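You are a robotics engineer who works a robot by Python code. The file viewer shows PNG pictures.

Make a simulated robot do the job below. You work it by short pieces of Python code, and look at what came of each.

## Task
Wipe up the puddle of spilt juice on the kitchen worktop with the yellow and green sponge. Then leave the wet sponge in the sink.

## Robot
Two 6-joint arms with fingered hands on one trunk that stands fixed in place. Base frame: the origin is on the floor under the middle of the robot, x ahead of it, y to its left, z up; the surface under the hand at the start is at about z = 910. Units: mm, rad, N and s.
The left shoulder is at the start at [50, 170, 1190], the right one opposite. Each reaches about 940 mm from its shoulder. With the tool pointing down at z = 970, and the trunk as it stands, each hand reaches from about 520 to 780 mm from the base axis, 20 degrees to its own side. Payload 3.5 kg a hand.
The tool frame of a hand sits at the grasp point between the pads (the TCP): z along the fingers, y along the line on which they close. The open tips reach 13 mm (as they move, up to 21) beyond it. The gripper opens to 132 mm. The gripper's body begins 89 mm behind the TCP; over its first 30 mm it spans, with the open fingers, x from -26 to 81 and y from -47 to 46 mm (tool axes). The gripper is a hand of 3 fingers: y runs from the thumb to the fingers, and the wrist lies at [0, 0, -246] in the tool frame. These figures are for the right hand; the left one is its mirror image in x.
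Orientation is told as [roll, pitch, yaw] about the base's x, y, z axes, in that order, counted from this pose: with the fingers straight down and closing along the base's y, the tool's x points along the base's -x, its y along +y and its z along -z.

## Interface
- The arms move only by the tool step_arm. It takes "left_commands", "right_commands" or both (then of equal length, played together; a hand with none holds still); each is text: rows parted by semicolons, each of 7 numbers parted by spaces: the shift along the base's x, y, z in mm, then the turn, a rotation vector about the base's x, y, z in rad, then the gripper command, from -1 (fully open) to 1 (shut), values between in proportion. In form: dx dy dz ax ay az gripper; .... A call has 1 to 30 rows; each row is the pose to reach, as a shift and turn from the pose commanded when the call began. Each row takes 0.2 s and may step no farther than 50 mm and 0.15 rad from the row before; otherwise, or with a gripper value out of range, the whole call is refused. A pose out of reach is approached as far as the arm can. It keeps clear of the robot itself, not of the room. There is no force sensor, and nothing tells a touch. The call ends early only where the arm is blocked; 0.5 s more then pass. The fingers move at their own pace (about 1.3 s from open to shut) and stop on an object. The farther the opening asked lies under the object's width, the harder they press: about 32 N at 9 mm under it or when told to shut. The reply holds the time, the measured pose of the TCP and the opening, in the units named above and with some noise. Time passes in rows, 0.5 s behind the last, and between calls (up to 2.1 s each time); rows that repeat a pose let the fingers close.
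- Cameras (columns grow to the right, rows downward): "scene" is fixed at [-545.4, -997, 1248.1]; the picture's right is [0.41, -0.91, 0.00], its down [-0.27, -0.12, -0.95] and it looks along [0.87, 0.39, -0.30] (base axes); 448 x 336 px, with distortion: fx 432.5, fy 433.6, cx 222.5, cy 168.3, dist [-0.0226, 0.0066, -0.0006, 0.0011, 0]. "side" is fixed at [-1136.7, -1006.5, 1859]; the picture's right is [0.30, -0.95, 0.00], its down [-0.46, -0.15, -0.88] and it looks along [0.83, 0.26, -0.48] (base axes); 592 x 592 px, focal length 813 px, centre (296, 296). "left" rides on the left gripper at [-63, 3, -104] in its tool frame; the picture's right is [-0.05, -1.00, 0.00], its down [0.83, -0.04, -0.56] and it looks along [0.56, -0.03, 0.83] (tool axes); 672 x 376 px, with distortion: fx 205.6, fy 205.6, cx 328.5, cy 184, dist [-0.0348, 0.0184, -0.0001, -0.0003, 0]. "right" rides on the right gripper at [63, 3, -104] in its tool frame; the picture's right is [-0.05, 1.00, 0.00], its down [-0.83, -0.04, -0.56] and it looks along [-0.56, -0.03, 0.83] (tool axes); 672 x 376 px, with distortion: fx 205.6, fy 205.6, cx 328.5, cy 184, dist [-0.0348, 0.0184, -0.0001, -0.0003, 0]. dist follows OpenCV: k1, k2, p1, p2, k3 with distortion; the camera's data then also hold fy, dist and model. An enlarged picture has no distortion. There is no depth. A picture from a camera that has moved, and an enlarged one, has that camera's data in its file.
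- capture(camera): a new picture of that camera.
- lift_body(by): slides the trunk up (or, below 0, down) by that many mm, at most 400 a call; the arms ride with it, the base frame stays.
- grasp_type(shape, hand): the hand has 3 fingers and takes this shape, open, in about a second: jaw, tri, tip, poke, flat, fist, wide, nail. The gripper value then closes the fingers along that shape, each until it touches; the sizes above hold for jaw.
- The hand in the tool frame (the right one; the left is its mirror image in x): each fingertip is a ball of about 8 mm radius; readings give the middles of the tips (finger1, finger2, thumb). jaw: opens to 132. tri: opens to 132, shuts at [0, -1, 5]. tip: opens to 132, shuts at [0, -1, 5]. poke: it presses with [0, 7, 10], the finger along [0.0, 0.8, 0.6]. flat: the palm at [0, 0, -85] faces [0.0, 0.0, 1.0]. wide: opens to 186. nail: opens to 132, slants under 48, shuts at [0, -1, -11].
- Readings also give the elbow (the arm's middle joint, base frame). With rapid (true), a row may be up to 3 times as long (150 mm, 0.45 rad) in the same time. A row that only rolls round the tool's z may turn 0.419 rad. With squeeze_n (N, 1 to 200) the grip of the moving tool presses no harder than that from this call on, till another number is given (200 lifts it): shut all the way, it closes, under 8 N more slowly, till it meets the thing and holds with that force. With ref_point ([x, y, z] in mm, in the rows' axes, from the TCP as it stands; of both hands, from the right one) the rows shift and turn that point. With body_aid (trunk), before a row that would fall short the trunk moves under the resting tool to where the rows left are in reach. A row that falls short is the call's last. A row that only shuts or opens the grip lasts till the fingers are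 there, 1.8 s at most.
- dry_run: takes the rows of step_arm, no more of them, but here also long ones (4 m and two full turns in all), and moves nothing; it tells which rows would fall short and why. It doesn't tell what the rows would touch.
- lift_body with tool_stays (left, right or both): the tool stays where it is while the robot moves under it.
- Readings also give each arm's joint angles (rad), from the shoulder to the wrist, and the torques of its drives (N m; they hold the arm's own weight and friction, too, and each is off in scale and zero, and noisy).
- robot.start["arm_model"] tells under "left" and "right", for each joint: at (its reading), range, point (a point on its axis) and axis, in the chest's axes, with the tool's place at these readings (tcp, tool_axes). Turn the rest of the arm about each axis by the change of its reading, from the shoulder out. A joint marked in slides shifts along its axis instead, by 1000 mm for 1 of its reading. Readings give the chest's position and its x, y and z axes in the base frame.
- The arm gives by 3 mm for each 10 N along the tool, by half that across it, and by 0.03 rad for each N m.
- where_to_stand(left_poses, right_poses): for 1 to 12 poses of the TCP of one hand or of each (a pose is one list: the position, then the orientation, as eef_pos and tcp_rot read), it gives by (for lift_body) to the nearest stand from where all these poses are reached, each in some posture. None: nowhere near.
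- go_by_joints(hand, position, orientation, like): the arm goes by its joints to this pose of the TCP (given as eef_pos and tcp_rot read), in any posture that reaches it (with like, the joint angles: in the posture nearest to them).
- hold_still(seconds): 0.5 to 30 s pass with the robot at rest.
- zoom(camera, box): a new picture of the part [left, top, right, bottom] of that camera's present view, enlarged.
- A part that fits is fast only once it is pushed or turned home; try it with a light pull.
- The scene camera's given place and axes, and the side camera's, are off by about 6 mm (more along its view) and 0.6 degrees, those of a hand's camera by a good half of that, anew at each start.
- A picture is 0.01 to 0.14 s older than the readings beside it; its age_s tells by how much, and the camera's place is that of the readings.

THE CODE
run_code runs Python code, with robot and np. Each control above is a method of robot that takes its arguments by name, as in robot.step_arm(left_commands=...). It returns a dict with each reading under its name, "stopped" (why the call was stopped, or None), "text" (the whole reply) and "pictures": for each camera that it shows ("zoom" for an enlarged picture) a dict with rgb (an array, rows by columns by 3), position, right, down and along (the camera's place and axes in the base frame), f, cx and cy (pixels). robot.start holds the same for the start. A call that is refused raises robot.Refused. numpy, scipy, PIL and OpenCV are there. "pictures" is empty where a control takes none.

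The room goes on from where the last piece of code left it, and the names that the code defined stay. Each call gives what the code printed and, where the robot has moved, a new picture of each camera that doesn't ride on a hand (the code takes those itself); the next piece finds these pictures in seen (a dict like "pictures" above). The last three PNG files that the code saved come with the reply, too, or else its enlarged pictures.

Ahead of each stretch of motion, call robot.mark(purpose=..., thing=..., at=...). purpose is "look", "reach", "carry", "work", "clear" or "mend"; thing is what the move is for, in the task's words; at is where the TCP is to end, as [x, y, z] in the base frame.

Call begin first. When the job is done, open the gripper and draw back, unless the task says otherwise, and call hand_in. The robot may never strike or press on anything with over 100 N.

Request:
begin()

```text
The code runs in /workdir/runs/start0.
t: 0.0
left_eef_pos: [655.6, -3.7, 1162.9]
left_tcp_rot: [0.0, 0.0, -0.001]
left_opening: 132.0
left_shape: jaw
left_fingertips: [[-12.2, 74.0, 5.1], [12.6, 74.7, 5.2], [-0.2, -74.8, 4.2]]
left_joint angles: [-0.279, 1.909, 0.0, 0.246, 0.0, -1.909, 1.85]
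left_joint torques: [1.05, 14.04, -2.81, 8.88, 0.06, 0.2, -0.09]
left_elbow: [563.5, 21.2, 1377.1]
right_eef_pos: [398.4, -536.2, 1161.0]
right_tcp_rot: [-0.001, 0.001, 0.002]
right_opening: 132.0
right_shape: jaw
right_fingertips: [[11.1, 74.0, 4.6], [-11.9, 74.5, 4.8], [0.7, -74.9, 3.2]]
right_joint angles: [0.812, 1.983, 0.0, 0.131, 0.0, -1.983, -2.382]
right_joint torques: [0.69, 10.98, 0.85, 9.6, -0.21, -0.18, 0.07]
right_elbow: [334.2, -467.6, 1368.2]
trunk travel left (down, up): [-675.0, 35.0]
chest position: [-0.1, -0.9, 1187.7]
chest axes: [[1.0, 0.0, -0.0009], [0.0, 1.0, 0.0007], [0.0009, -0.0007, 1.0]]
at 0 s; pictures: scene, side
```

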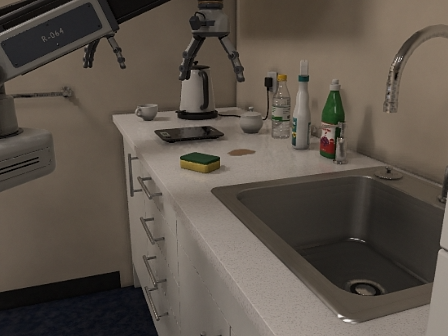

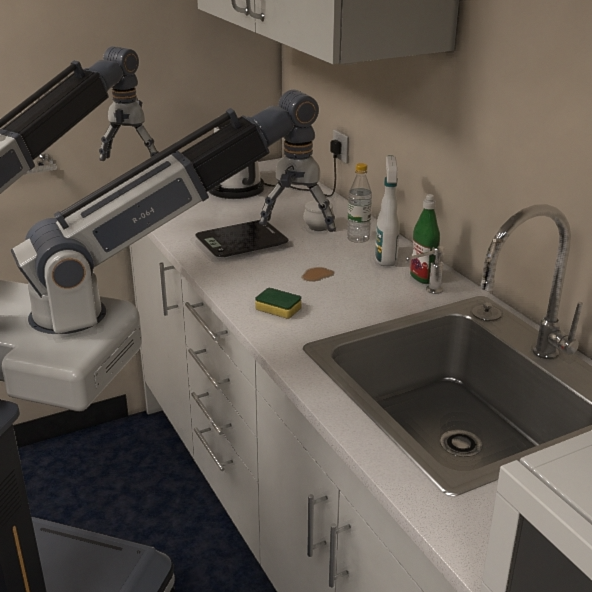

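```python
import numpy as np, cv2, json
from PIL import Image
print(robot.start.keys())
for k,v in robot.start['pictures'].items(): print(k,{a:b for a,b in v.items() if a!='rgb'})
print(robot.start['arm_model'])
L=robot.capture(camera='left'); R=robot.capture(camera='right')
for k,r in (('left',L),('right',R)):
    p=r['pictures'][k]; print(k,{a:b for a,b in p.items() if a!='rgb'})
    Image.fromarray(p['rgb']).resize((1344,752),Image.LANCZOS).save(f'{k}0.png')
z=robot.zoom(camera='side',box=[230,220,378,368])
p=z['pictures']['zoom'];print({a:b for a,b in p.items() if a!='rgb'},p['rgb'].shape)
Image.fromarray(p['rgb']).save('zs.png')
```

```text
dict_keys(['stopped', 'text', 't', 'left_eef_pos', 'left_tcp_rot', 'left_opening', 'left_shape', 'left_fingertips', 'left_joint angles', 'left_joint torques', 'left_elbow', 'right_eef_pos', 'right_tcp_rot', 'right_opening', 'right_shape', 'right_fingertips', 'right_joint angles', 'right_joint torques', 'right_elbow', 'trunk travel left (down, up)', 'chest position', 'chest axes', 'pictures', 'arm_model'])
scene {'position': array([-545.4, -997. , 1248.1]), 'right': array([ 0.4089, -0.9126,  0.    ]), 'down': array([-0.2709, -0.1214, -0.9549]), 'along': array([ 0.8714,  0.3905, -0.2968]), 'f': 432.5, 'cx': 222.5, 'cy': 168.3, 'fy': 433.6, 'dist': array([-0.0226,  0.0066, -0.0006,  0.0011,  0.    ]), 'model': 'radial', 'age_s': 0.07}
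right {'position': array([ 335.8, -533.4, 1266. ]), 'right': array([ 0.0512,  0.9986, -0.0013]), 'down': array([ 0.831 , -0.0419,  0.5547]), 'along': array([ 0.554 , -0.0294, -0.8321]), 'f': 205.6, 'cx': 328.5, 'cy': 184.0, 'fy': 205.6, 'dist': array([-0.0348,  0.0184, -0.0001, -0.0003,  0.    ]), 'model': 'radial', 'age_s': 0.019}
left {'position': array([ 7.1890e+02, -1.0000e+00,  1.2673e+03]), 'right': array([ 5.280e-02, -9.987e-01, -2.000e-04]), 'down': array([-0.8304, -0.044 ,  0.5554]), 'along': array([-0.5546, -0.0292, -0.8316]), 'f': 205.6, 'cx': 328.5, 'cy': 184.0, 'fy': 205.6, 'dist': array([-0.0348,  0.0184, -0.0001, -0.0003,  0.    ]), 'model': 'radial', 'age_s': 0.04}
side {'position': array([-1136.7, -1006.5,  1859. ]), 'right': array([ 0.3012, -0.9536,  0.    ]), 'down': array([-0.4611, -0.1457, -0.8753]), 'along': array([ 0.8346,  0.2636, -0.4836]), 'f': 813.3, 'cx': 296.0, 'cy': 296.0, 'age_s': 0.045}
{'left': {'at': [-0.2789, 1.90904, 0.0, 0.24696, 0.0, -1.90904, 1.84953], 'range': [[-1.8675, 1.8675], [0.66323, 2.40855], [0.0, 0.0], [0.0, 0.27925], [-2.86234, 2.86234], [-2.00713, 2.00713], [-3.00197, 3.00197]], 'point': [[49.1, 170.7, -129.3], [49.0, 170.8, 0.7], [321.0, 93.0, 100.5], [563.0, 23.7, 189.4], [563.0, 23.7, 189.4], [653.6, -2.2, 222.6], [653.7, -2.3, 157.6]], 'axis': [[-0.0009, 0.0007, 1.0], [-0.2753, -0.9614, 0.0004], [0.0, 0.0, 0.0], [0.9066, -0.2594, 0.3328], [-0.9066, 0.2594, -0.3328], [-0.2753, -0.9614, 0.0004], [-0.0009, 0.0006, 1.0]], 'slides': [False, False, False, True, False, False, False], 'tcp': [653.8, -2.4, -23.7], 'tool_axes': [[-1.0, 0.0001, -0.0009], [0.0001, 1.0, -0.0006], [0.0009, -0.0006, -1.0]]}, 'right': {'at': [0.81088, 1.982, 0.0, 0.1302, 0.0, -1.982, -2.3815], 'range': [[-1.8675, 1.8675], [0.66323, 2.40855], [0.0, 0.0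], [0.0, 0.27925], [-2.86234, 2.86234], [-2.00713, 2.00713], [-3.00197, 3.00197]], 'point': [[49.1, -169.3, -129.1], [49.0, -169.2, 0.9], [238.3, -368.4, 121.1], [333.1, -468.2, 181.3], [333.1, -468.2, 181.3], [396.2, -534.6, 221.4], [396.3, -534.6, 156.4]], 'axis': [[0.0009, -0.0007, -1.0], [-0.7248, -0.6889, -0.0002], [0.0, 0.0, 0.0], [0.6311, -0.6641, 0.4008], [0.6311, -0.6641, 0.4008], [-0.7249, -0.6889, -0.0001], [0.0008, -0.0007, -1.0]], 'slides': [False, False, False, True, False, False, False], 'tcp': [396.4, -534.8, -24.9], 'tool_axes': [[-1.0, 0.0001, -0.0008], [0.0001, 1.0, -0.0007], [0.0008, -0.0007, -1.0]]}}
left {'position': array([ 7.1890e+02, -1.0000e+00,  1.2673e+03]), 'right': array([ 5.280e-02, -9.987e-01, -2.000e-04]), 'down': array([-0.8304, -0.044 ,  0.5554]), 'along': array([-0.5546, -0.0292, -0.8316]), 'f': 205.6, 'cx': 328.5, 'cy': 184.0, 'fy': 205.6, 'dist': array([-0.0348,  0.0184, -0.0001, -0.0003,  0.    ]), 'model': 'radial', 'age_s': 0.04}
right {'position': array([ 335.8, -533.4, 1266. ]), 'right': array([ 0.0512,  0.9986, -0.0013]), 'down': array([ 0.831 , -0.0419,  0.5547]), 'along': array([ 0.554 , -0.0294, -0.8321]), 'f': 205.6, 'cx': 328.5, 'cy': 184.0, 'fy': 205.6, 'dist': array([-0.0348,  0.0184, -0.0001, -0.0003,  0.    ]), 'model': 'radial', 'age_s': 0.019}
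{'position': array([-1136.7, -1006.5,  1859. ]), 'right': array([ 0.3012, -0.9536,  0.    ]), 'down': array([-0.4611, -0.1457, -0.8753]), 'along': array([ 0.8346,  0.2636, -0.4836]), 'f': 3253.0, 'cx': 264.0, 'cy': 304.0, 'age_s': 0.045} (592, 592, 3)
at 0 s; pictures: left0.png, right0.png, zs.png
```

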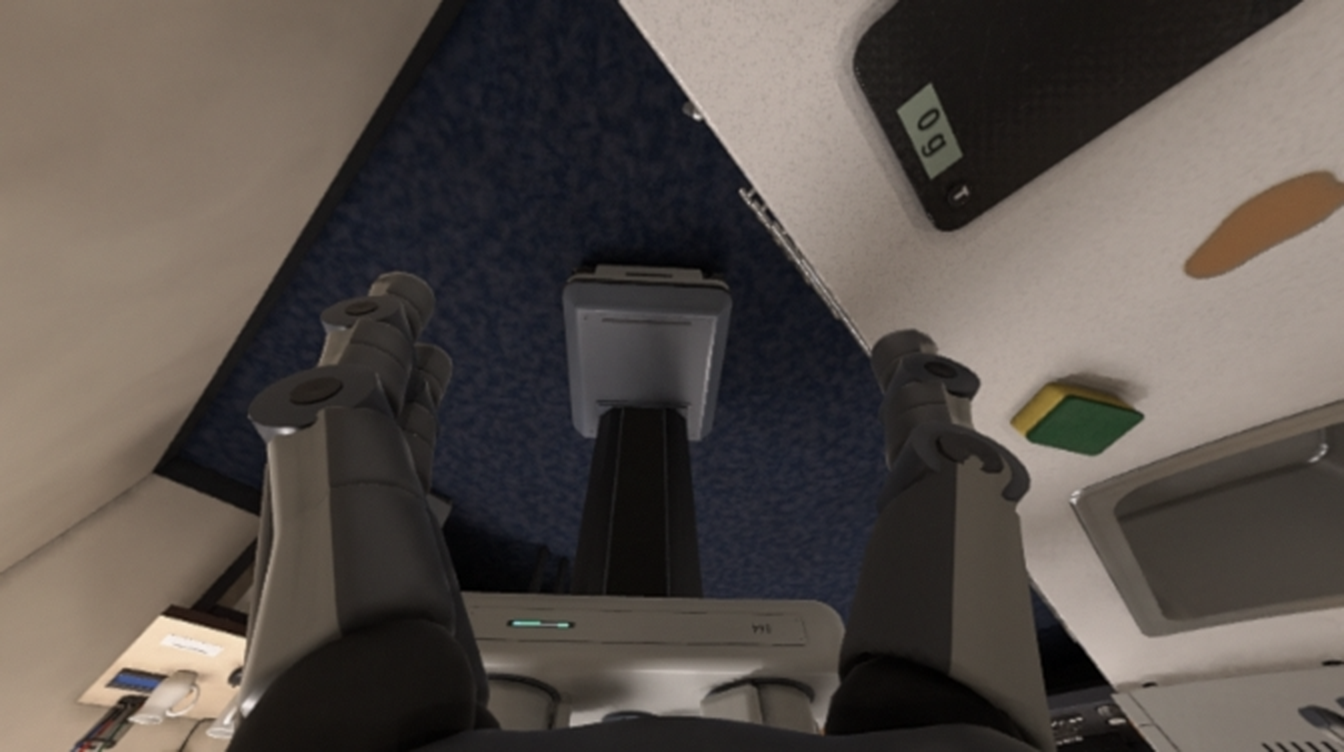

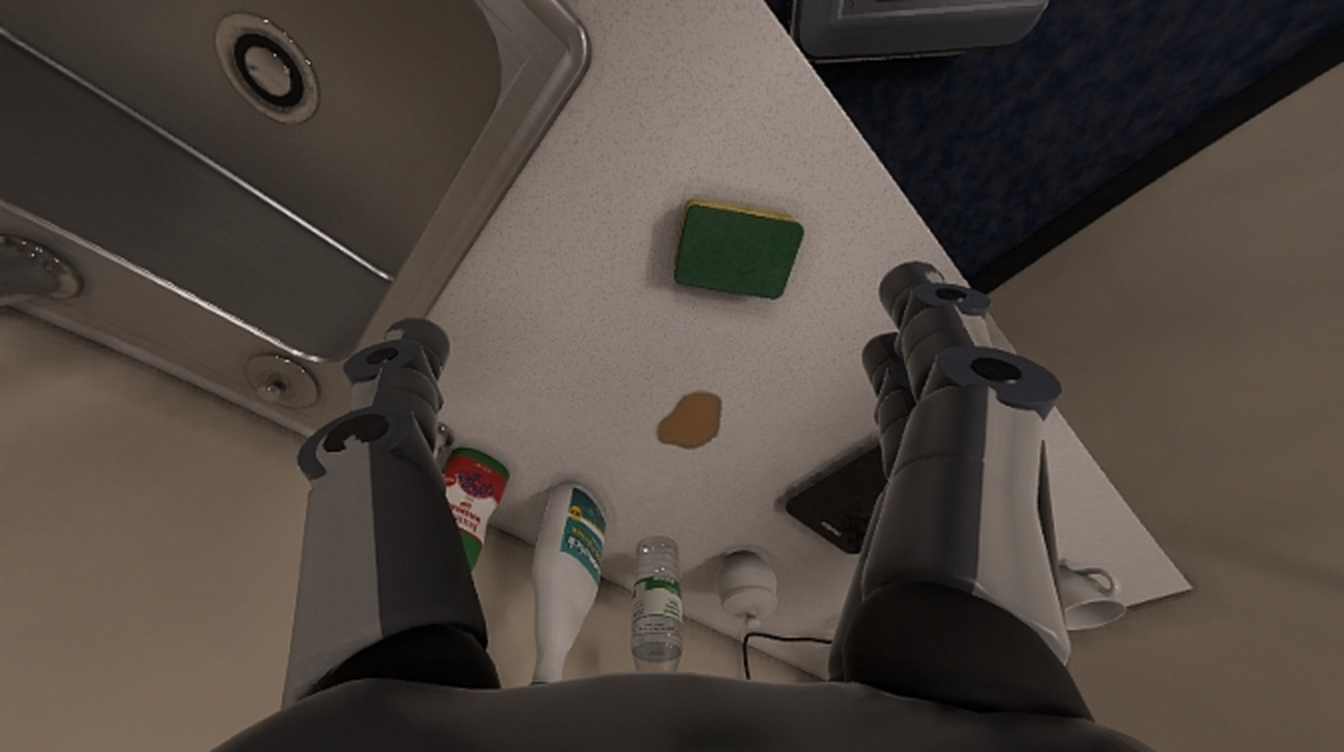

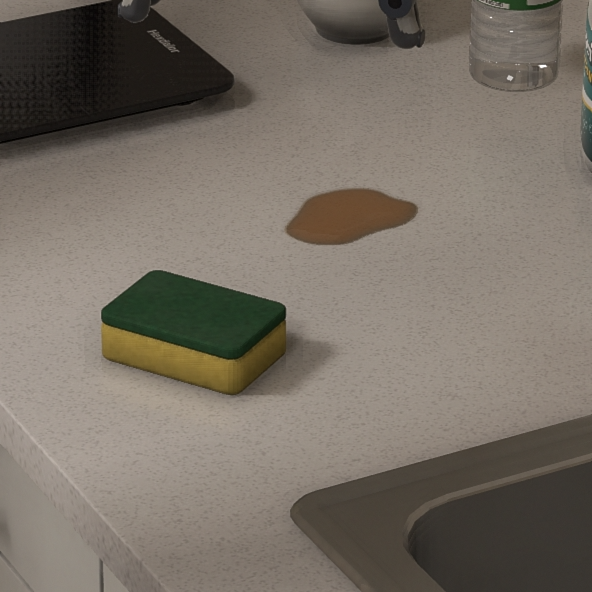

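```python
def ray(p,u,v):
    x=(u-p['cx'])/p['f']; y=(v-p['cy'])/p.get('fy',p['f'])
    if 'dist' in p and p['dist'] is not None:
        K=np.array([[p['f'],0,p['cx']],[0,p.get('fy',p['f']),p['cy']],[0,0,1]])
        x,y=cv2.undistortPointsIter(np.array([[[u,v]]],float),K,np.array(p['dist']),None,None,(3,50,1e-9))[0,0]
    d=x*p['right']+y*p['down']+p['along']; return np.array(p['position']),d/np.linalg.norm(d)
def onz(p,u,v,z):
    o,d=ray(p,u,v); return o+d*(z-o[2])/d[2]
def proj(p,P):
    P=np.atleast_2d(np.array(P,float))-p['position']
    c=np.stack([P@p['right'],P@p['down'],P@p['along']],1)
    x=c[:,0]/c[:,2];y=c[:,1]/c[:,2]
    if 'dist' in p and p['dist'] is not None:
        k1,k2,p1,p2,k3=p['dist'];r2=x*x+y*y;f=1+k1*r2+k2*r2**2+k3*r2**3
        x,y=x*f+2*p1*x*y+p2*(r2+2*x*x),y*f+p1*(r2+2*y*y)+2*p2*x*y
    return np.stack([x*p['f']+p['cx'],y*p.get('fy',p['f'])+p['cy']],1)
def tri(obs):
    A=np.zeros((3,3));b=np.zeros(3);rs=[]
    for p,u,v in obs:
        o,d=ray(p,u,v);M=np.eye(3)-np.outer(d,d);A+=M;b+=M@o;rs.append((o,M))
    X=np.linalg.solve(A,b);return X,[round(float(np.linalg.norm(M@(X-o))),1) for o,M in rs]
def zoom(cam,box,name=None):
    p=robot.zoom(camera=cam,box=box)['pictures']['zoom']
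    if name: Image.fromarray(p['rgb']).save(name+'.png')
    return p
zs=z['pictures']['zoom']
zr=zoom('right',[310,80,420,240],'zr')
zl=zoom('left',[490,70,672,240],'zl')
zc=zoom('scene',[170,120,270,195],'zc')
for p in (zr,zl,zc): print({a:b for a,b in p.items() if a!='rgb'},p['rgb'].shape)
```

```text
{'position': array([ 335.8, -533.4, 1266. ]), 'right': array([ 0.0512,  0.9986, -0.0013]), 'down': array([ 0.831 , -0.0419,  0.5547]), 'along': array([ 0.554 , -0.0294, -0.8321]), 'f': 479.8, 'cx': 249.4, 'cy': 245.6, 'age_s': 0.019} (378, 672, 3)
{'position': array([ 7.1890e+02, -1.0000e+00,  1.2673e+03]), 'right': array([ 5.280e-02, -9.987e-01, -2.000e-04]), 'down': array([-0.8304, -0.044 ,  0.5554]), 'along': array([-0.5546, -0.0292, -0.8316]), 'f': 449.3, 'cx': -93.1, 'cy': 253.1, 'age_s': 0.04} (378, 672, 3)
{'position': array([-545.4, -997. , 1248.1]), 'right': array([ 0.4089, -0.9126,  0.    ]), 'down': array([-0.2709, -0.1214, -0.9549]), 'along': array([ 0.8714,  0.3905, -0.2968]), 'f': 1922.5, 'cx': 235.2, 'cy': 214.2, 'age_s': 0.07} (333, 448, 3)
at 0 s; pictures: zr.png, zl.png, zc.png
```

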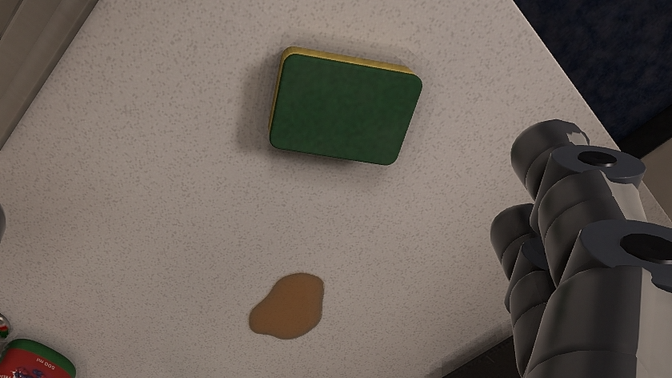

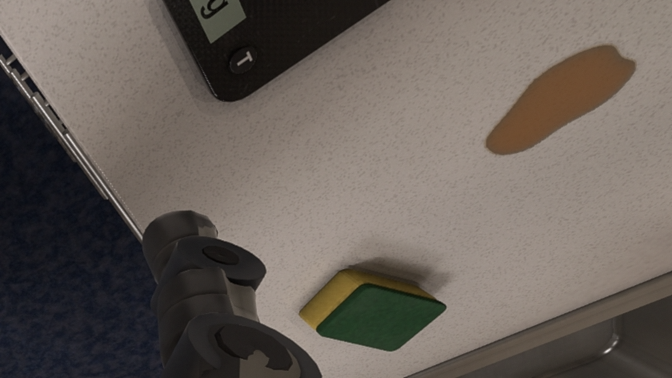

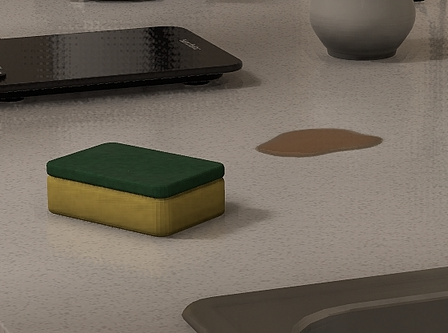

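```python
def mask_green(rgb):
    r,g,b=[rgb[...,i].astype(float) for i in range(3)]
    return ((g>r*1.2)&(g>b*1.1)&(g>20)).astype(np.uint8)
def mask_juice(rgb):
    r,g,b=[rgb[...,i].astype(float) for i in range(3)]
    return ((r>g*1.28)&(r>b*1.6)&(r>70)).astype(np.uint8)
def contour(m,near):
    m=cv2.morphologyEx(m,cv2.MORPH_OPEN,np.ones((3,3),np.uint8))
    cs,_=cv2.findContours(m,cv2.RETR_EXTERNAL,cv2.CHAIN_APPROX_NONE)
    return max(cs,key=lambda c:cv2.pointPolygonTest(c,near,True))[:,0,:]
views={'zr':(zr,(345,110),(290,305)),'zl':(zl,(385,315),(560,100)),'zc':(zc,(135,165),(320,142)),'zs':(zs,(195,312),(350,215))}
for zz in (905,910,915):
  for k,(p,a,b) in views.items():
    c=contour(mask_juice(p['rgb']),b); P=np.array([onz(p,u,v,zz) for u,v in c])[:,:2].astype(np.float32)
    M=cv2.moments(P);print('juice',zz,k,round(M['m10']/M['m00'],1),round(M['m01']/M['m00'],1),round(M['m00']),P.min(0).round(),P.max(0).round())
for zz in (935,940,945):
  for k,(p,a,b) in views.items():
    c=contour(mask_green(p['rgb']),a); P=np.array([onz(p,u,v,zz) for u,v in c])[:,:2].astype(np.float32)
    r=cv2.minAreaRect(P);print('sp',zz,k,np.round(r[0],1),np.round(r[1],1),round(r[2],1))
```

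```text
juice 905 zr 652.7 -511.5 4340 [ 609. -551.] [ 693. -479.]
juice 905 zl 648.5 -518.7 4074 [ 606. -558.] [ 687. -487.]
juice 905 zc 638.8 -526.9 2989 [ 601. -563.] [ 673. -499.]
juice 905 zs 638.0 -501.7 3756 [ 597. -540.] [ 675. -471.]
juice 910 zr 648.4 -511.8 4221 [ 606. -550.] [ 688. -480.]
juice 910 zl 649.5 -511.6 3962 [ 608. -550.] [ 688. -480.]
juice 910 zc 621.5 -533.7 2902 [ 584. -569.] [ 655. -506.]
juice 910 zs 628.7 -504.4 3716 [ 588. -542.] [ 666. -474.]
juice 915 zr 644.0 -512.1 4103 [ 602. -550.] [ 683. -480.]
juice 915 zl 650.4 -504.5 3852 [ 609. -542.] [ 688. -474.]
juice 915 zc 604.3 -540.6 2817 [ 567. -575.] [ 637. -513.]
juice 915 zs 619.4 -507.0 3677 [ 579. -545.] [ 656. -477.]
sp 935 zr [ 448.1 -474.1] [95.7 66.1] 77.7
sp 935 zl [ 444.2 -481.5] [102.5  66.1] 78.1
sp 935 zc [ 433.3 -492.6] [103.2  79.4] 78.5
sp 935 zs [ 434.9 -466.8] [98.  71.4] 77.8
sp 940 zr [ 446.4 -475. ] [94.2 65.1] 77.7
sp 940 zl [ 448.3 -474.3] [101.   65.1] 78.1
sp 940 zc [ 417.6 -500.7] [101.6  78.1] 78.5
sp 940 zs [ 426.4 -469.7] [97.5 71. ] 77.8
sp 945 zr [ 444.7 -475.9] [92.8 64.1] 77.7
sp 945 zl [ 452.5 -467.1] [99.4 64.1] 78.1
sp 945 zc [ 402.  -508.7] [99.9 76.8] 78.5
sp 945 zs [ 417.9 -472.6] [97.  70.6] 77.8
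at 0 s; pictures: none, as the robot has not moved
```

```python
def ortho(p,z,x0,x1,y0,y1,s=1.0,grid=100):
    # picture up=+x, left=+y
    xs=np.arange(x1,x0,-1/s);ys=np.arange(y1,y0,-1/s)
    X,Y=np.meshgrid(xs,ys,indexing='ij')
    P=np.stack([X.ravel(),Y.ravel(),np.full(X.size,z)],1)
    uv=proj(p,P).astype(np.float32); uv[(P-p['position'])@p['along']<1]=-1
    im=cv2.remap(p['rgb'],uv[:,0].reshape(X.shape),uv[:,1].reshape(X.shape),cv2.INTER_CUBIC).copy()
    if grid:
      for x in range(int(np.ceil(x0/grid)*grid),int(x1),grid):
        r=int((x1-x)*s);cv2.line(im,(0,r),(im.shape[1],r),(0,255,255),1);cv2.putText(im,str(x),(2,r-2),0,0.4,(255,255,0))
      for y in range(int(np.ceil(y0/grid)*grid),int(y1),grid):
        c=int((y1-y)*s);cv2.line(im,(c,0),(c,im.shape[0]),(0,255,255),1);cv2.putText(im,str(y),(c+2,12),0,0.4,(255,255,0))
    return im
pr=R['pictures']['right'];pl=L['pictures']['left'];ps=robot.start['pictures']['side'];pc=robot.start['pictures']['scene']
Image.fromarray(ortho(pr,910,-200,1000,-1400,0,0.8)).save('o1.png')
Image.fromarray(ortho(ps,910,-200,1000,-1400,0,0.8)).save('o2.png')
zk=zoom('side',[290,200,592,502],'zk')
```

```text
at 0 s; pictures: o1.png, o2.png, zk.png
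```

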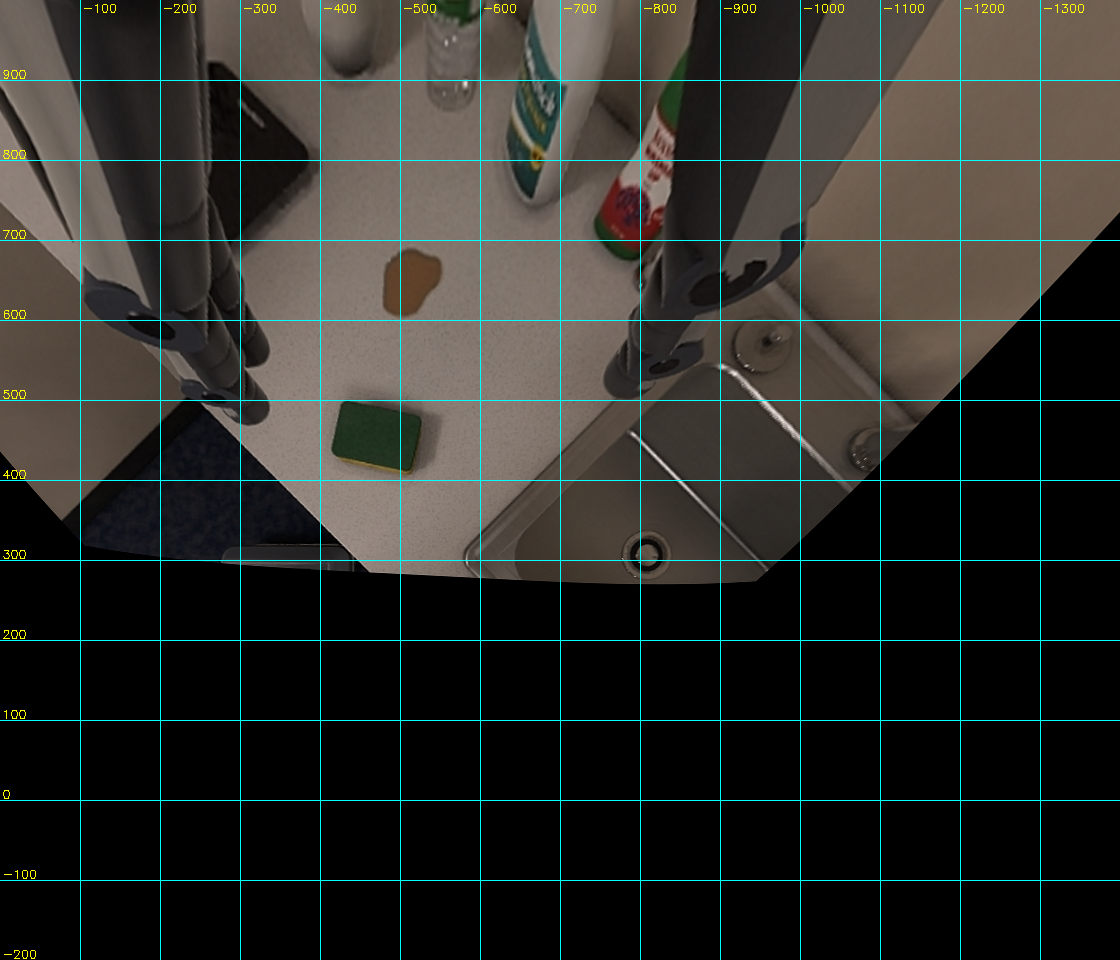

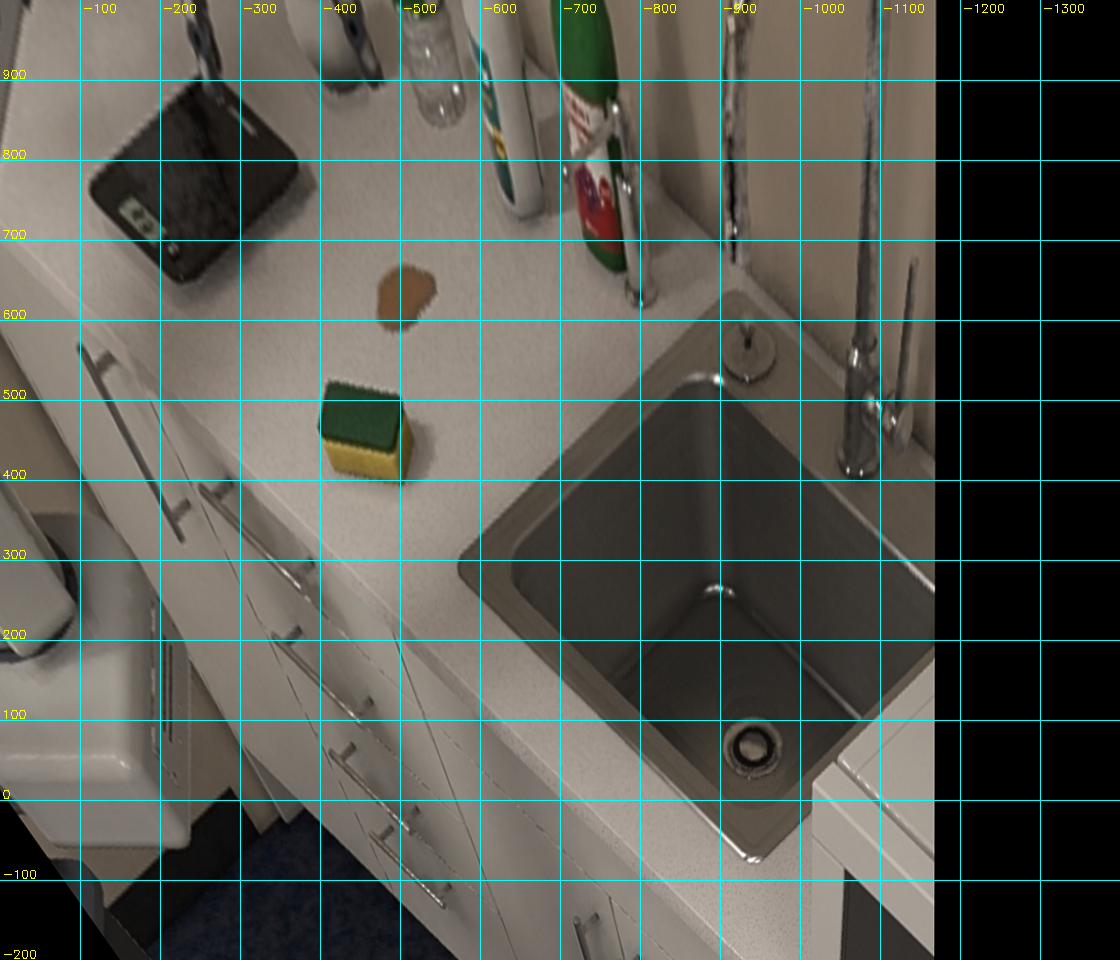

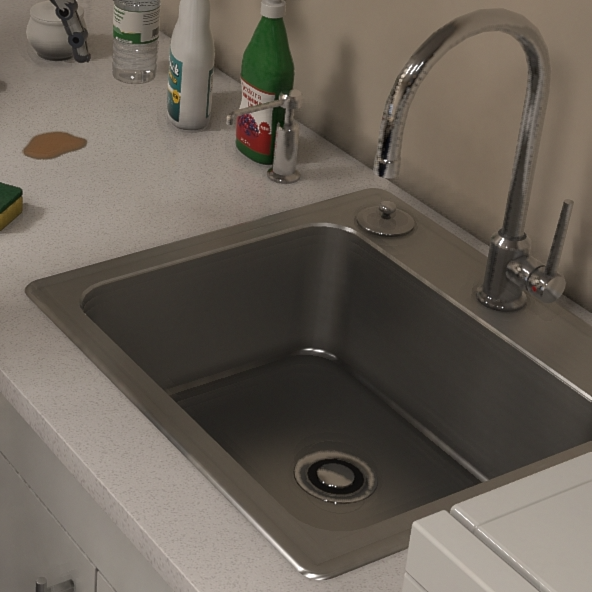

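```python
print('drain',tri([(pr,267/2,68/2),(ps,460.5,441),(pc,365,288)]))
print('drain r/s',tri([(pr,267/2,68/2),(ps,460.5,441)]))
print('spout',tri([(ps,487,289),(pc,390,112)]))
print('spout top',tri([(ps,542,207),(pc,440,27)]))
print('tap base',onz(ps,545,352,912),onz(pr,25,135,912))
print('plug',tri([(pr,277/2,387/2),(ps,487.5,307),(pc,388,170)]))
print('soap',tri([(ps,439,249),(pc,342,125)]),onz(ps,435,290,910), tri([(ps,408,260),(pc,320,131)]))
for n,(u,v) in dict(a=(82,302),b=(330,224),c=(320,530),d=(592,440),e=(592,400)).items(): print(n,onz(zk,u,v,912).round())
print('white box',tri([(ps,501,466),(pc,440,252)]))
print(robot.where_to_stand(right_poses=[[447,-475,925,0,0,1.358],[650,-512,925,0,0,1.358],[700,-520,925,0,0,1.358],[300,-830,770,0,0,0.78]]))
```

```text
drain (array([ 289.76689905, -937.76232497,  741.22528225]), [0.4, 10.2, 10.0])
drain r/s (array([ 288.34509856, -931.63838272,  742.35347213]), [4.7, 4.7])
spout (array([ 289.10694878, -949.27065353, 1112.77630135]), [6.9, 6.9])
spout top (array([  369.29810185, -1020.75798707,  1260.66047054]), [0.5, 0.5])
tap base [  421.81444871 -1073.33960633   912.        ] [  440.43519887 -1076.87990386   912.        ]
plug (array([ 567.06705553, -945.18462942,  922.25098819]), [1.5, 9.1, 8.3])
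soap (array([ 670.0612588 , -808.32961675, 1004.86074916]), [8.1, 8.1]) [ 632.40618433 -804.23367485  910.        ] (array([ 619.63675795, -750.60728017,  991.59675463]), [15.9, 15.9])
a [ 277. -640.  912.]
b [ 527. -875.  912.]
c [ -17. -939.  912.]
d [  190. -1169.   912.]
e [  257. -1169.   912.]
white box (array([ -196.38444332, -1021.8758716 ,  1086.2922098 ]), [7.4, 7.4])
{'stopped': None, 'text': 'by: None', 'by': None, 'pictures': {}}
at 0 s; pictures: scene, side
```

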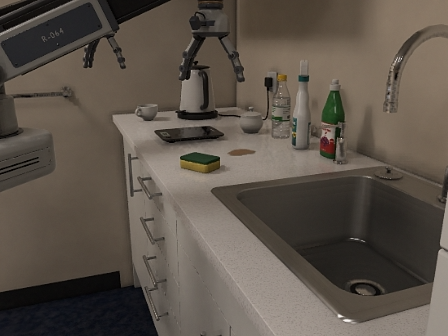

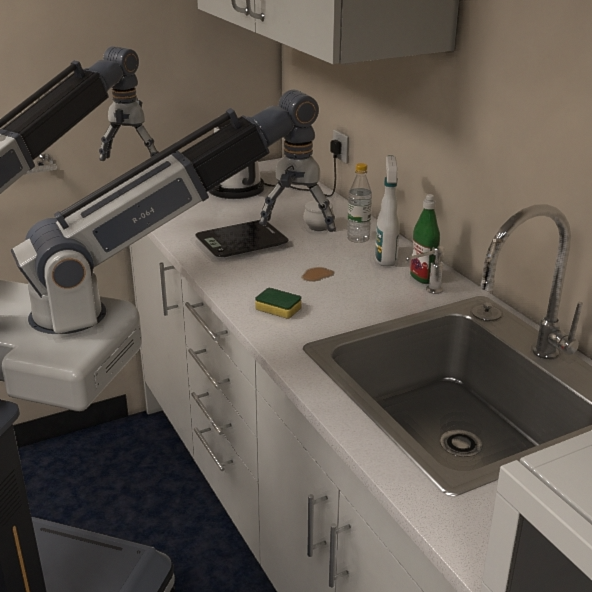

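```python
from scipy.spatial.transform import Rotation as Rot
zh=zoom('side',[235,85,385,235],'zh')
zh2=zoom('side',[70,40,200,170],'zh2')
zh3=zoom('scene',[150,0,280,97],'zh3')
def Rw(yaw,tilt): return Rot.from_euler('xyz',[0,-np.radians(tilt),np.radians(yaw)])
def pose(p,yaw,tilt): return list(map(float,p))+list(map(float,Rw(yaw,tilt).as_euler('xyz')))
print(Rw(-12.2,20).apply([0,0,-1]))
for ps_ in ([pose([447,-475,930],-12.2,20)],[pose([715,-550,930],-29,20)],[pose([325,-850,760],-60,20)],[pose([325,-850,760],-45,20)]):
    print(ps_,robot.where_to_stand(right_poses=ps_)['text'])
```

```text
[ 0.33429592 -0.07227734 -0.93969262]
[[447.0, -475.0, 930.0, 1.3877787807814457e-17, -0.34906585039886595, -0.21293016874330817]] by: 0.0
[[715.0, -550.0, 930.0, 0.0, -0.34906585039886595, -0.5061454830783556]] by: None
[[325.0, -850.0, 760.0, 0.0, -0.34906585039886595, -1.0471975511965976]] by: -200.0
[[325.0, -850.0, 760.0, 0.0, -0.34906585039886573, -0.7853981633974485]] by: -200.0
at 0 s; pictures: scene, side, zh.png, zh2.png, zh3.png
```

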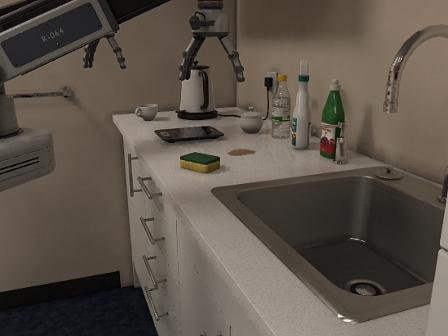

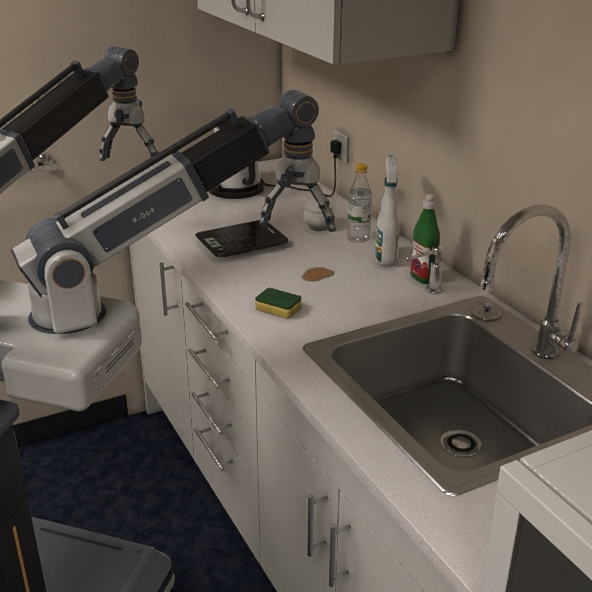

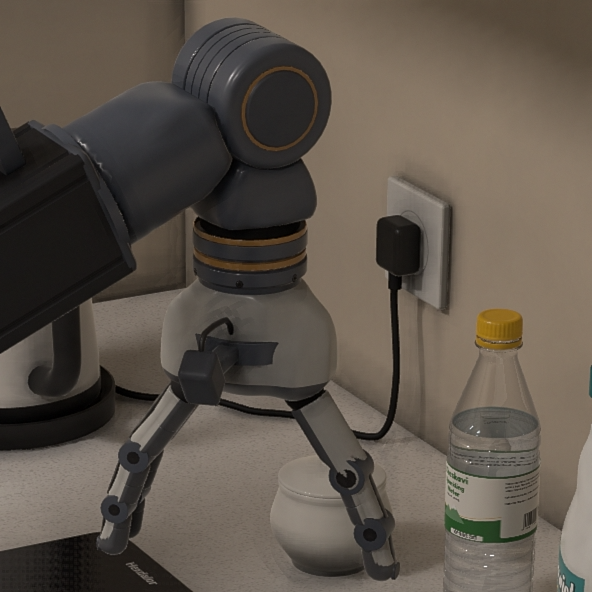

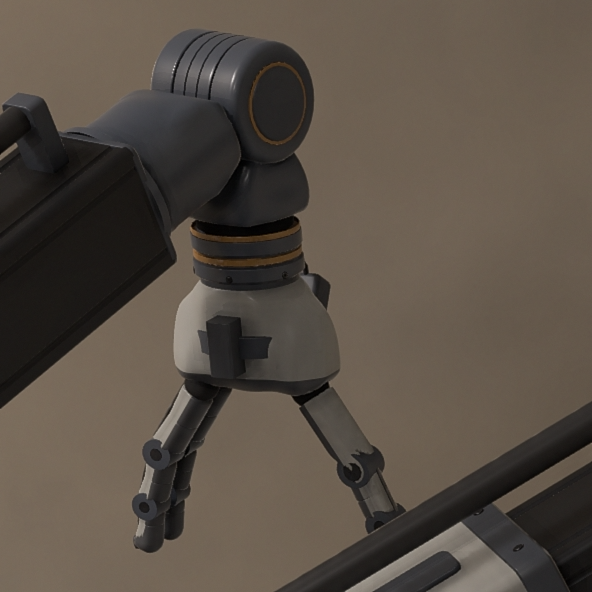

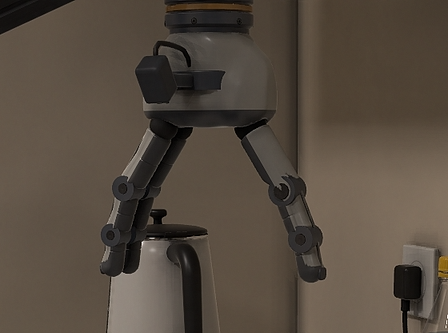

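```python
cmdP=np.array([398.0,-536.0,1162.0]); cmdR=Rot.identity()
def rows_from(wps,P0=None,R0=None):
    P0=cmdP if P0 is None else P0; R0=cmdR if R0 is None else R0
    out=[]
    for p,Rr,g in wps:
        d=np.array(p,float)-P0; rv=(Rr*R0.inv()).as_rotvec()
        out.append(' '.join(f'{x:.2f}' for x in d)+' '+' '.join(f'{x:.4f}' for x in rv)+f' {g:.3f}')
    return '; '.join(out)
def dry(wps):
    r=robot.dry_run(right_commands=rows_from(wps)); print(r['text']); return r
for tilt in (15,20,25):
  for rr in (720,740,755,770,785):
    a=np.radians(-30); p=[49+rr*np.cos(a),-169+rr*np.sin(a),928]
    print(tilt,rr,end=' ');dry([([447,-475,930],Rw(-12.2,tilt),-1),(p,Rw(-30,tilt),-1)])
for tilt in (15,20,25):
    print(tilt);dry([([447,-475,930],Rw(-12.2,tilt),-1),([325,-850,1000],Rw(-60,tilt),-1),([325,-850,880],Rw(-60,tilt),-1),([325,-850,760],Rw(-60,tilt),-1)])
```

```text
15 720 every row is in reach
right fingertips at the last pose, as now bent (base frame): [[700.0, -459.0, 922.0], [720.0, -471.0, 928.0], [635.0, -594.0, 926.0]]
15 740 every row is in reach
right fingertips at the last pose, as now bent (base frame): [[717.0, -469.0, 922.0], [737.0, -481.0, 928.0], [653.0, -604.0, 926.0]]
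15 755 every row is in reach
right fingertips at the last pose, as now bent (base frame): [[730.0, -477.0, 922.0], [750.0, -488.0, 928.0], [666.0, -612.0, 926.0]]
15 770 right hand would fall short: row 2 (row 2: joint 3 at its end (1 is at the shoulder); short by 9.0 mm and 0.017 rad; no clear posture reaches the last pose from here; it does with the tool turned by [-0.14, -0.227, 0.0] rad about the base axes; with body_aid the robot looks for a place from which the rows are in reach)
right fingertips at the last pose, as now bent (base frame): [[743.0, -484.0, 922.0], [763.0, -496.0, 928.0], [679.0, -619.0, 926.0]]
15 785 right hand would fall short: row 2 (row 2: joint 3 at its end (1 is at the shoulder); short by 25.0 mm and 0.017 rad; no clear posture reaches the last pose from here; it does with the tool turned by [-0.262, -0.454, 0.0] rad about the base axes; with body_aid the robot looks for a place from which the rows are in reach)
right fingertips at the last pose, as now bent (base frame): [[756.0, -492.0, 922.0], [776.0, -503.0, 928.0], [692.0, -627.0, 926.0]]
20 720 every row is in reach
right fingertips at the last pose, as now bent (base frame): [[701.0, -460.0, 921.0], [720.0, -471.0, 929.0], [636.0, -594.0, 926.0]]
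20 740 every row is in reach
right fingertips at the last pose, as now bent (base frame): [[718.0, -470.0, 921.0], [738.0, -481.0, 929.0], [653.0, -604.0, 926.0]]
20 755 every row is in reach
right fingertips at the last pose, as now bent (base frame): [[731.0, -477.0, 921.0], [751.0, -488.0, 929.0], [666.0, -612.0, 926.0]]
20 770 every row is in reach
right fingertips at the last pose, as now bent (base frame): [[744.0, -485.0, 921.0], [763.0, -496.0, 929.0], [679.0, -619.0, 926.0]]
20 785 right hand would fall short: row 2 (row 2: joint 3 at its end (1 is at the shoulder); short by 4.0 mm and 0.0 rad; no clear posture reaches the last pose from here; it does with the tool turned by [-0.14, -0.227, 0.0] rad about the base axes; with body_aid the robot looks for a place from which the rows are in reach)
right fingertips at the last pose, as now bent (base frame): [[757.0, -492.0, 921.0], [776.0, -503.0, 929.0], [692.0, -627.0, 926.0]]
25 720 right hand would fall short: row 1 (row 1: joint 3 at its end (1 is at the shoulder); short by 33.0 mm and 0.07 rad; another posture of the arm reaches the last pose; with body_aid the robot looks for a place from which the rows are in reach)
right fingertips at the last pose, as now bent (base frame): [[701.0, -460.0, 920.0], [720.0, -471.0, 930.0], [636.0, -594.0, 926.0]]
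25 740 right hand would fall short: row 1 (row 1: joint 3 at its end (1 is at the shoulder); short by 33.0 mm and 0.07 rad; another posture of the arm reaches the last pose; with body_aid the robot looks for a place from which the rows are in reach)
right fingertips at the last pose, as now bent (base frame): [[719.0, -470.0, 920.0], [738.0, -481.0, 930.0], [653.0, -604.0, 926.0]]
25 755 right hand would fall short: row 1 (row 1: joint 3 at its end (1 is at the shoulder); short by 33.0 mm and 0.07 rad; another posture of the arm reaches the last pose; with body_aid the robot looks for a place from which the rows are in reach)
right fingertips at the last pose, as now bent (base frame): [[732.0, -478.0, 920.0], [751.0, -488.0, 930.0], [666.0, -612.0, 926.0]]
25 770 right hand would fall short: row 1 (row 1: joint 3 at its end (1 is at the shoulder); short by 33.0 mm and 0.07 rad; another posture of the arm reaches the last pose; with body_aid the robot looks for a place from which the rows are in reach)
right fingertips at the last pose, as now bent (base frame): [[745.0, -485.0, 920.0], [763.0, -496.0, 930.0], [679.0, -619.0, 926.0]]
25 785 right hand would fall short: row 1 (row 1: joint 3 at its end (1 is at the shoulder); short by 33.0 mm and 0.07 rad; another posture of the arm reaches the last pose; with body_aid the robot looks for a place from which the rows are in reach)
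right fingertips at the last pose, as now bent (base frame): [[758.0, -493.0, 920.0], [776.0, -503.0, 930.0], [692.0, -627.0, 926.0]]
15
every row is in reach
right fingertips at the last pose, as now bent (base frame): [[383.0, -804.0, 754.0], [395.0, -824.0, 760.0], [260.0, -888.0, 758.0]]
20
every row is in reach
right fingertips at the last pose, as now bent (base frame): [[384.0, -804.0, 753.0], [395.0, -824.0, 761.0], [260.0, -888.0, 758.0]]
25
right hand would fall short: row 1 (row 1: joint 3 at its end (1 is at the shoulder); short by 33.0 mm and 0.07 rad; another posture of the arm reaches the last pose; with body_aid the robot looks for a place from which the rows are in reach)
right fingertips at the last pose, as now bent (base frame): [[384.0, -805.0, 752.0], [395.0, -824.0, 762.0], [260.0, -889.0, 758.0]]
at 0 s; pictures: scene, side
```

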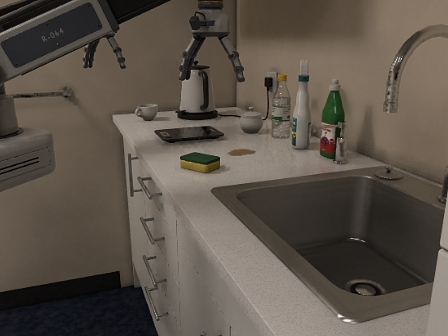

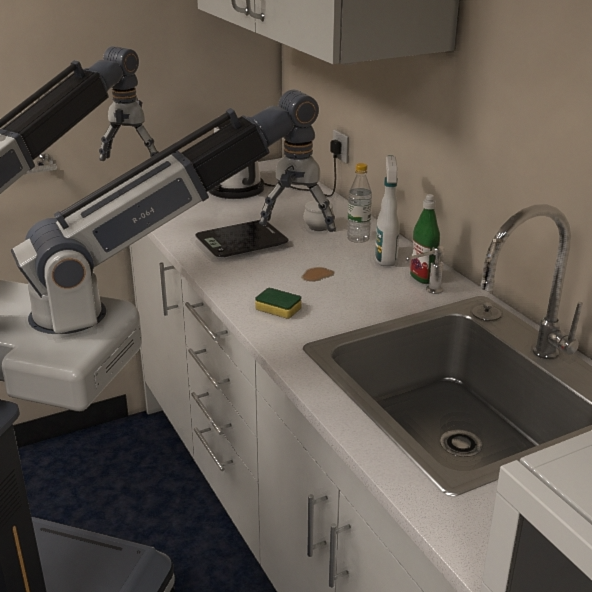

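```python
from scipy.spatial.transform import Slerp
from scipy.interpolate import CubicSpline, PchipInterpolator
TILT=18
def seg(p0,R0,p1,R1,g0,g1,n):
    s=(1-np.cos(np.pi*np.arange(1,n+1)/n))/2; s=0.6*s+0.4*np.arange(1,n+1)/n
    sl=Slerp([0,1],Rot.concatenate([R0,R1]))
    return [(np.array(p0)+(np.array(p1)-np.array(p0))*t,sl(min(t,1)),g0+(g1-g0)*t) for t in s]
def show(r):
    print({k:r[k] for k in r if k.startswith('right') or k in('t','stopped','chest position')})
def go(wps,**kw):
    global cmdP,cmdR,last
    r=robot.step_arm(right_commands=rows_from(wps),**kw)
    cmdP=np.array(wps[-1][0],float);cmdR=wps[-1][1];last=r
    show(r); 
    if r['stopped'] or 'short' in r['text']: print(r['text'])
    return r
cmdP=np.array([398.2,-535.9,1161.5])
pre=np.array([443.5,-474.3,1005]); Rg=Rw(-12.2,TILT)
w=seg(cmdP,cmdR,pre,Rg,-1,-1,7)
d=robot.dry_run(right_commands=rows_from(w+[([443.5,-474.3,939],Rg,-1)]));print(d['text'])
if 'every row is in reach' in d['text']:
    robot.mark(purpose='reach',thing='yellow and green sponge',at=[443.5,-474.3,939.5])
    r=go(w)
    p1=robot.capture(camera='right')['pictures']['right']
    Image.fromarray(p1['rgb']).resize((1344,752),Image.LANCZOS).save('r1.png')
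    Image.fromarray(ortho(p1,939.5,360,540,-600,-350,4,grid=20)).save('o1.png')
```

```text
every row is in reach
right fingertips at the last pose, as now bent (base frame): [[449.0, -400.0, 933.0], [471.0, -404.0, 940.0], [428.0, -548.0, 937.0]]
{'stopped': None, 't': 2.5, 'right_eef_pos': [442.3, -474.4, 1006.4], 'right_tcp_rot': [0.0, -0.314, -0.214], 'right_opening': 132.0, 'right_shape': 'jaw', 'right_fingertips': [[11.1, 74.0, 4.6], [-11.9, 74.5, 4.8], [0.7, -74.9, 3.2]], 'right_joint angles': [0.737, 1.693, 0.0, 0.012, 0.159, -1.421, -2.096], 'right_joint torques': [1.03, 9.66, 0.96, 3.39, -0.01, 0.11, 0.01], 'right_elbow': [295.0, -388.7, 1229.2], "right joints allow a turn about the tool's z of": [5.061, -0.873], 'chest position': [-0.1, -0.8, 1187.7]}
at 3 s; pictures: scene, side, r1.png, o1.png
```

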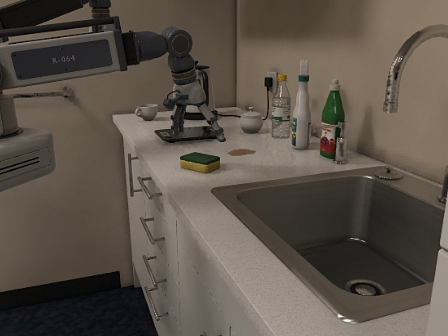

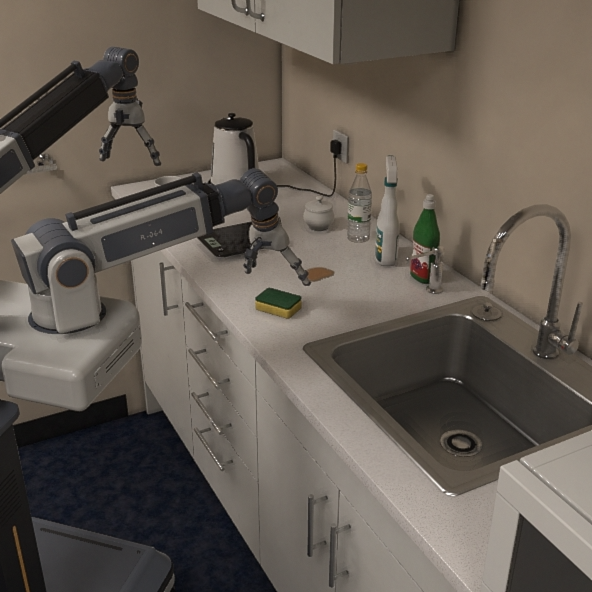

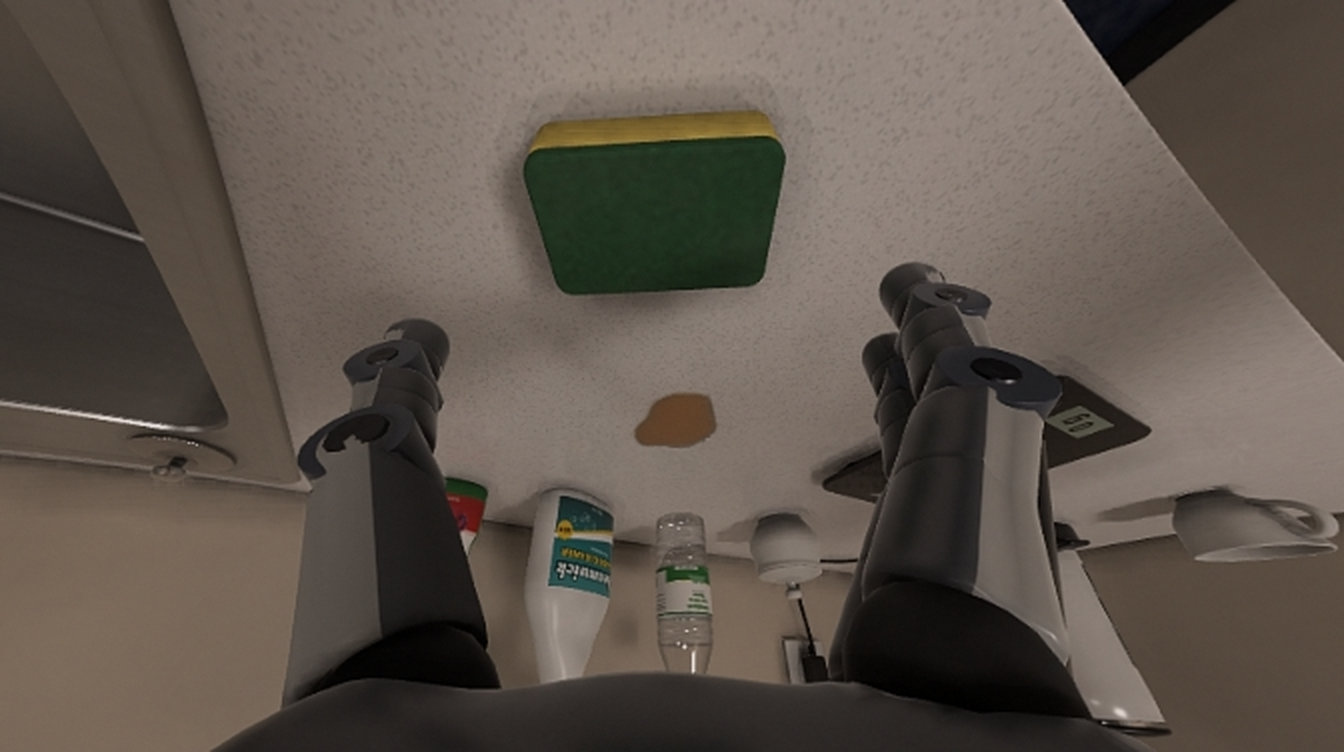

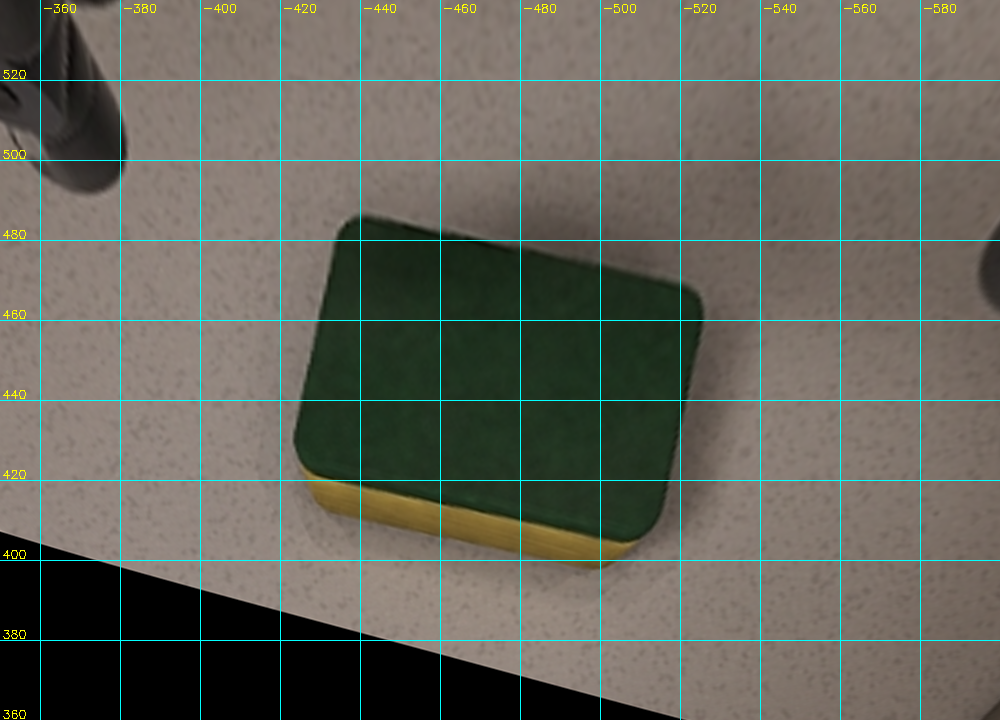

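```python
for zz in (937,939,941):
    c=contour(mask_green(p1['rgb']),(328,108)); P=np.array([onz(p1,u,v,zz) for u,v in c])[:,:2].astype(np.float32)
    r=cv2.minAreaRect(P);print('sp',zz,np.round(r[0],1),np.round(r[1],1),round(r[2],1))
for zz in (908,910,912):
    c=contour(mask_juice(p1['rgb']),(340,210)); P=np.array([onz(p1,u,v,zz) for u,v in c])[:,:2].astype(np.float32)
    M=cv2.moments(P);print('juice',zz,round(M['m10']/M['m00'],1),round(M['m01']/M['m00'],1),round(M['m00']))
G=np.array([443.5,-474.3,938.5])
w=seg(cmdP,cmdR,G,Rg,-1,-0.8,4)
r=go(w+[(G,Rg,1)],squeeze_n=15)
p2=robot.capture(camera='right')['pictures']['right']
Image.fromarray(p2['rgb']).resize((1344,752),Image.LANCZOS).save('r1.png')
za=zoom('scene',[160,120,245,184],'za')
zb=zoom('side',[230,240,330,340],'zb')
```

```text
sp 937 [ 446.7 -474.8] [95.1 66.6] 77.8
sp 939 [ 445.4 -474.5] [93.8 65.7] 77.8
sp 941 [ 444.2 -474.2] [92.6 64.9] 77.8
juice 908 647.8 -511.0 3890
juice 910 644.5 -510.4 3803
juice 912 641.2 -509.7 3717
{'stopped': None, 't': 5.4, 'right_eef_pos': [442.0, -471.7, 941.5], 'right_tcp_rot': [0.002, -0.314, -0.214], 'right_opening': 80.6, 'right_shape': 'jaw', 'right_fingertips': [[12.6, 46.3, 4.7], [-11.3, 45.4, 5.2], [0.0, -53.8, 3.7]], 'right_joint angles': [0.737, 1.539, 0.0, 0.007, 0.166, -1.269, -2.122], 'right_joint torques': [0.6, 9.62, 0.84, -0.78, -0.1, 0.15, 0.1], 'right_elbow': [294.0, -389.6, 1182.4], "right joints allow a turn about the tool's z of": [5.061, -0.873], 'chest position': [-0.1, -0.7, 1187.7]}
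at 5 s; pictures: scene, side, r1.png, za.png, zb.png
```

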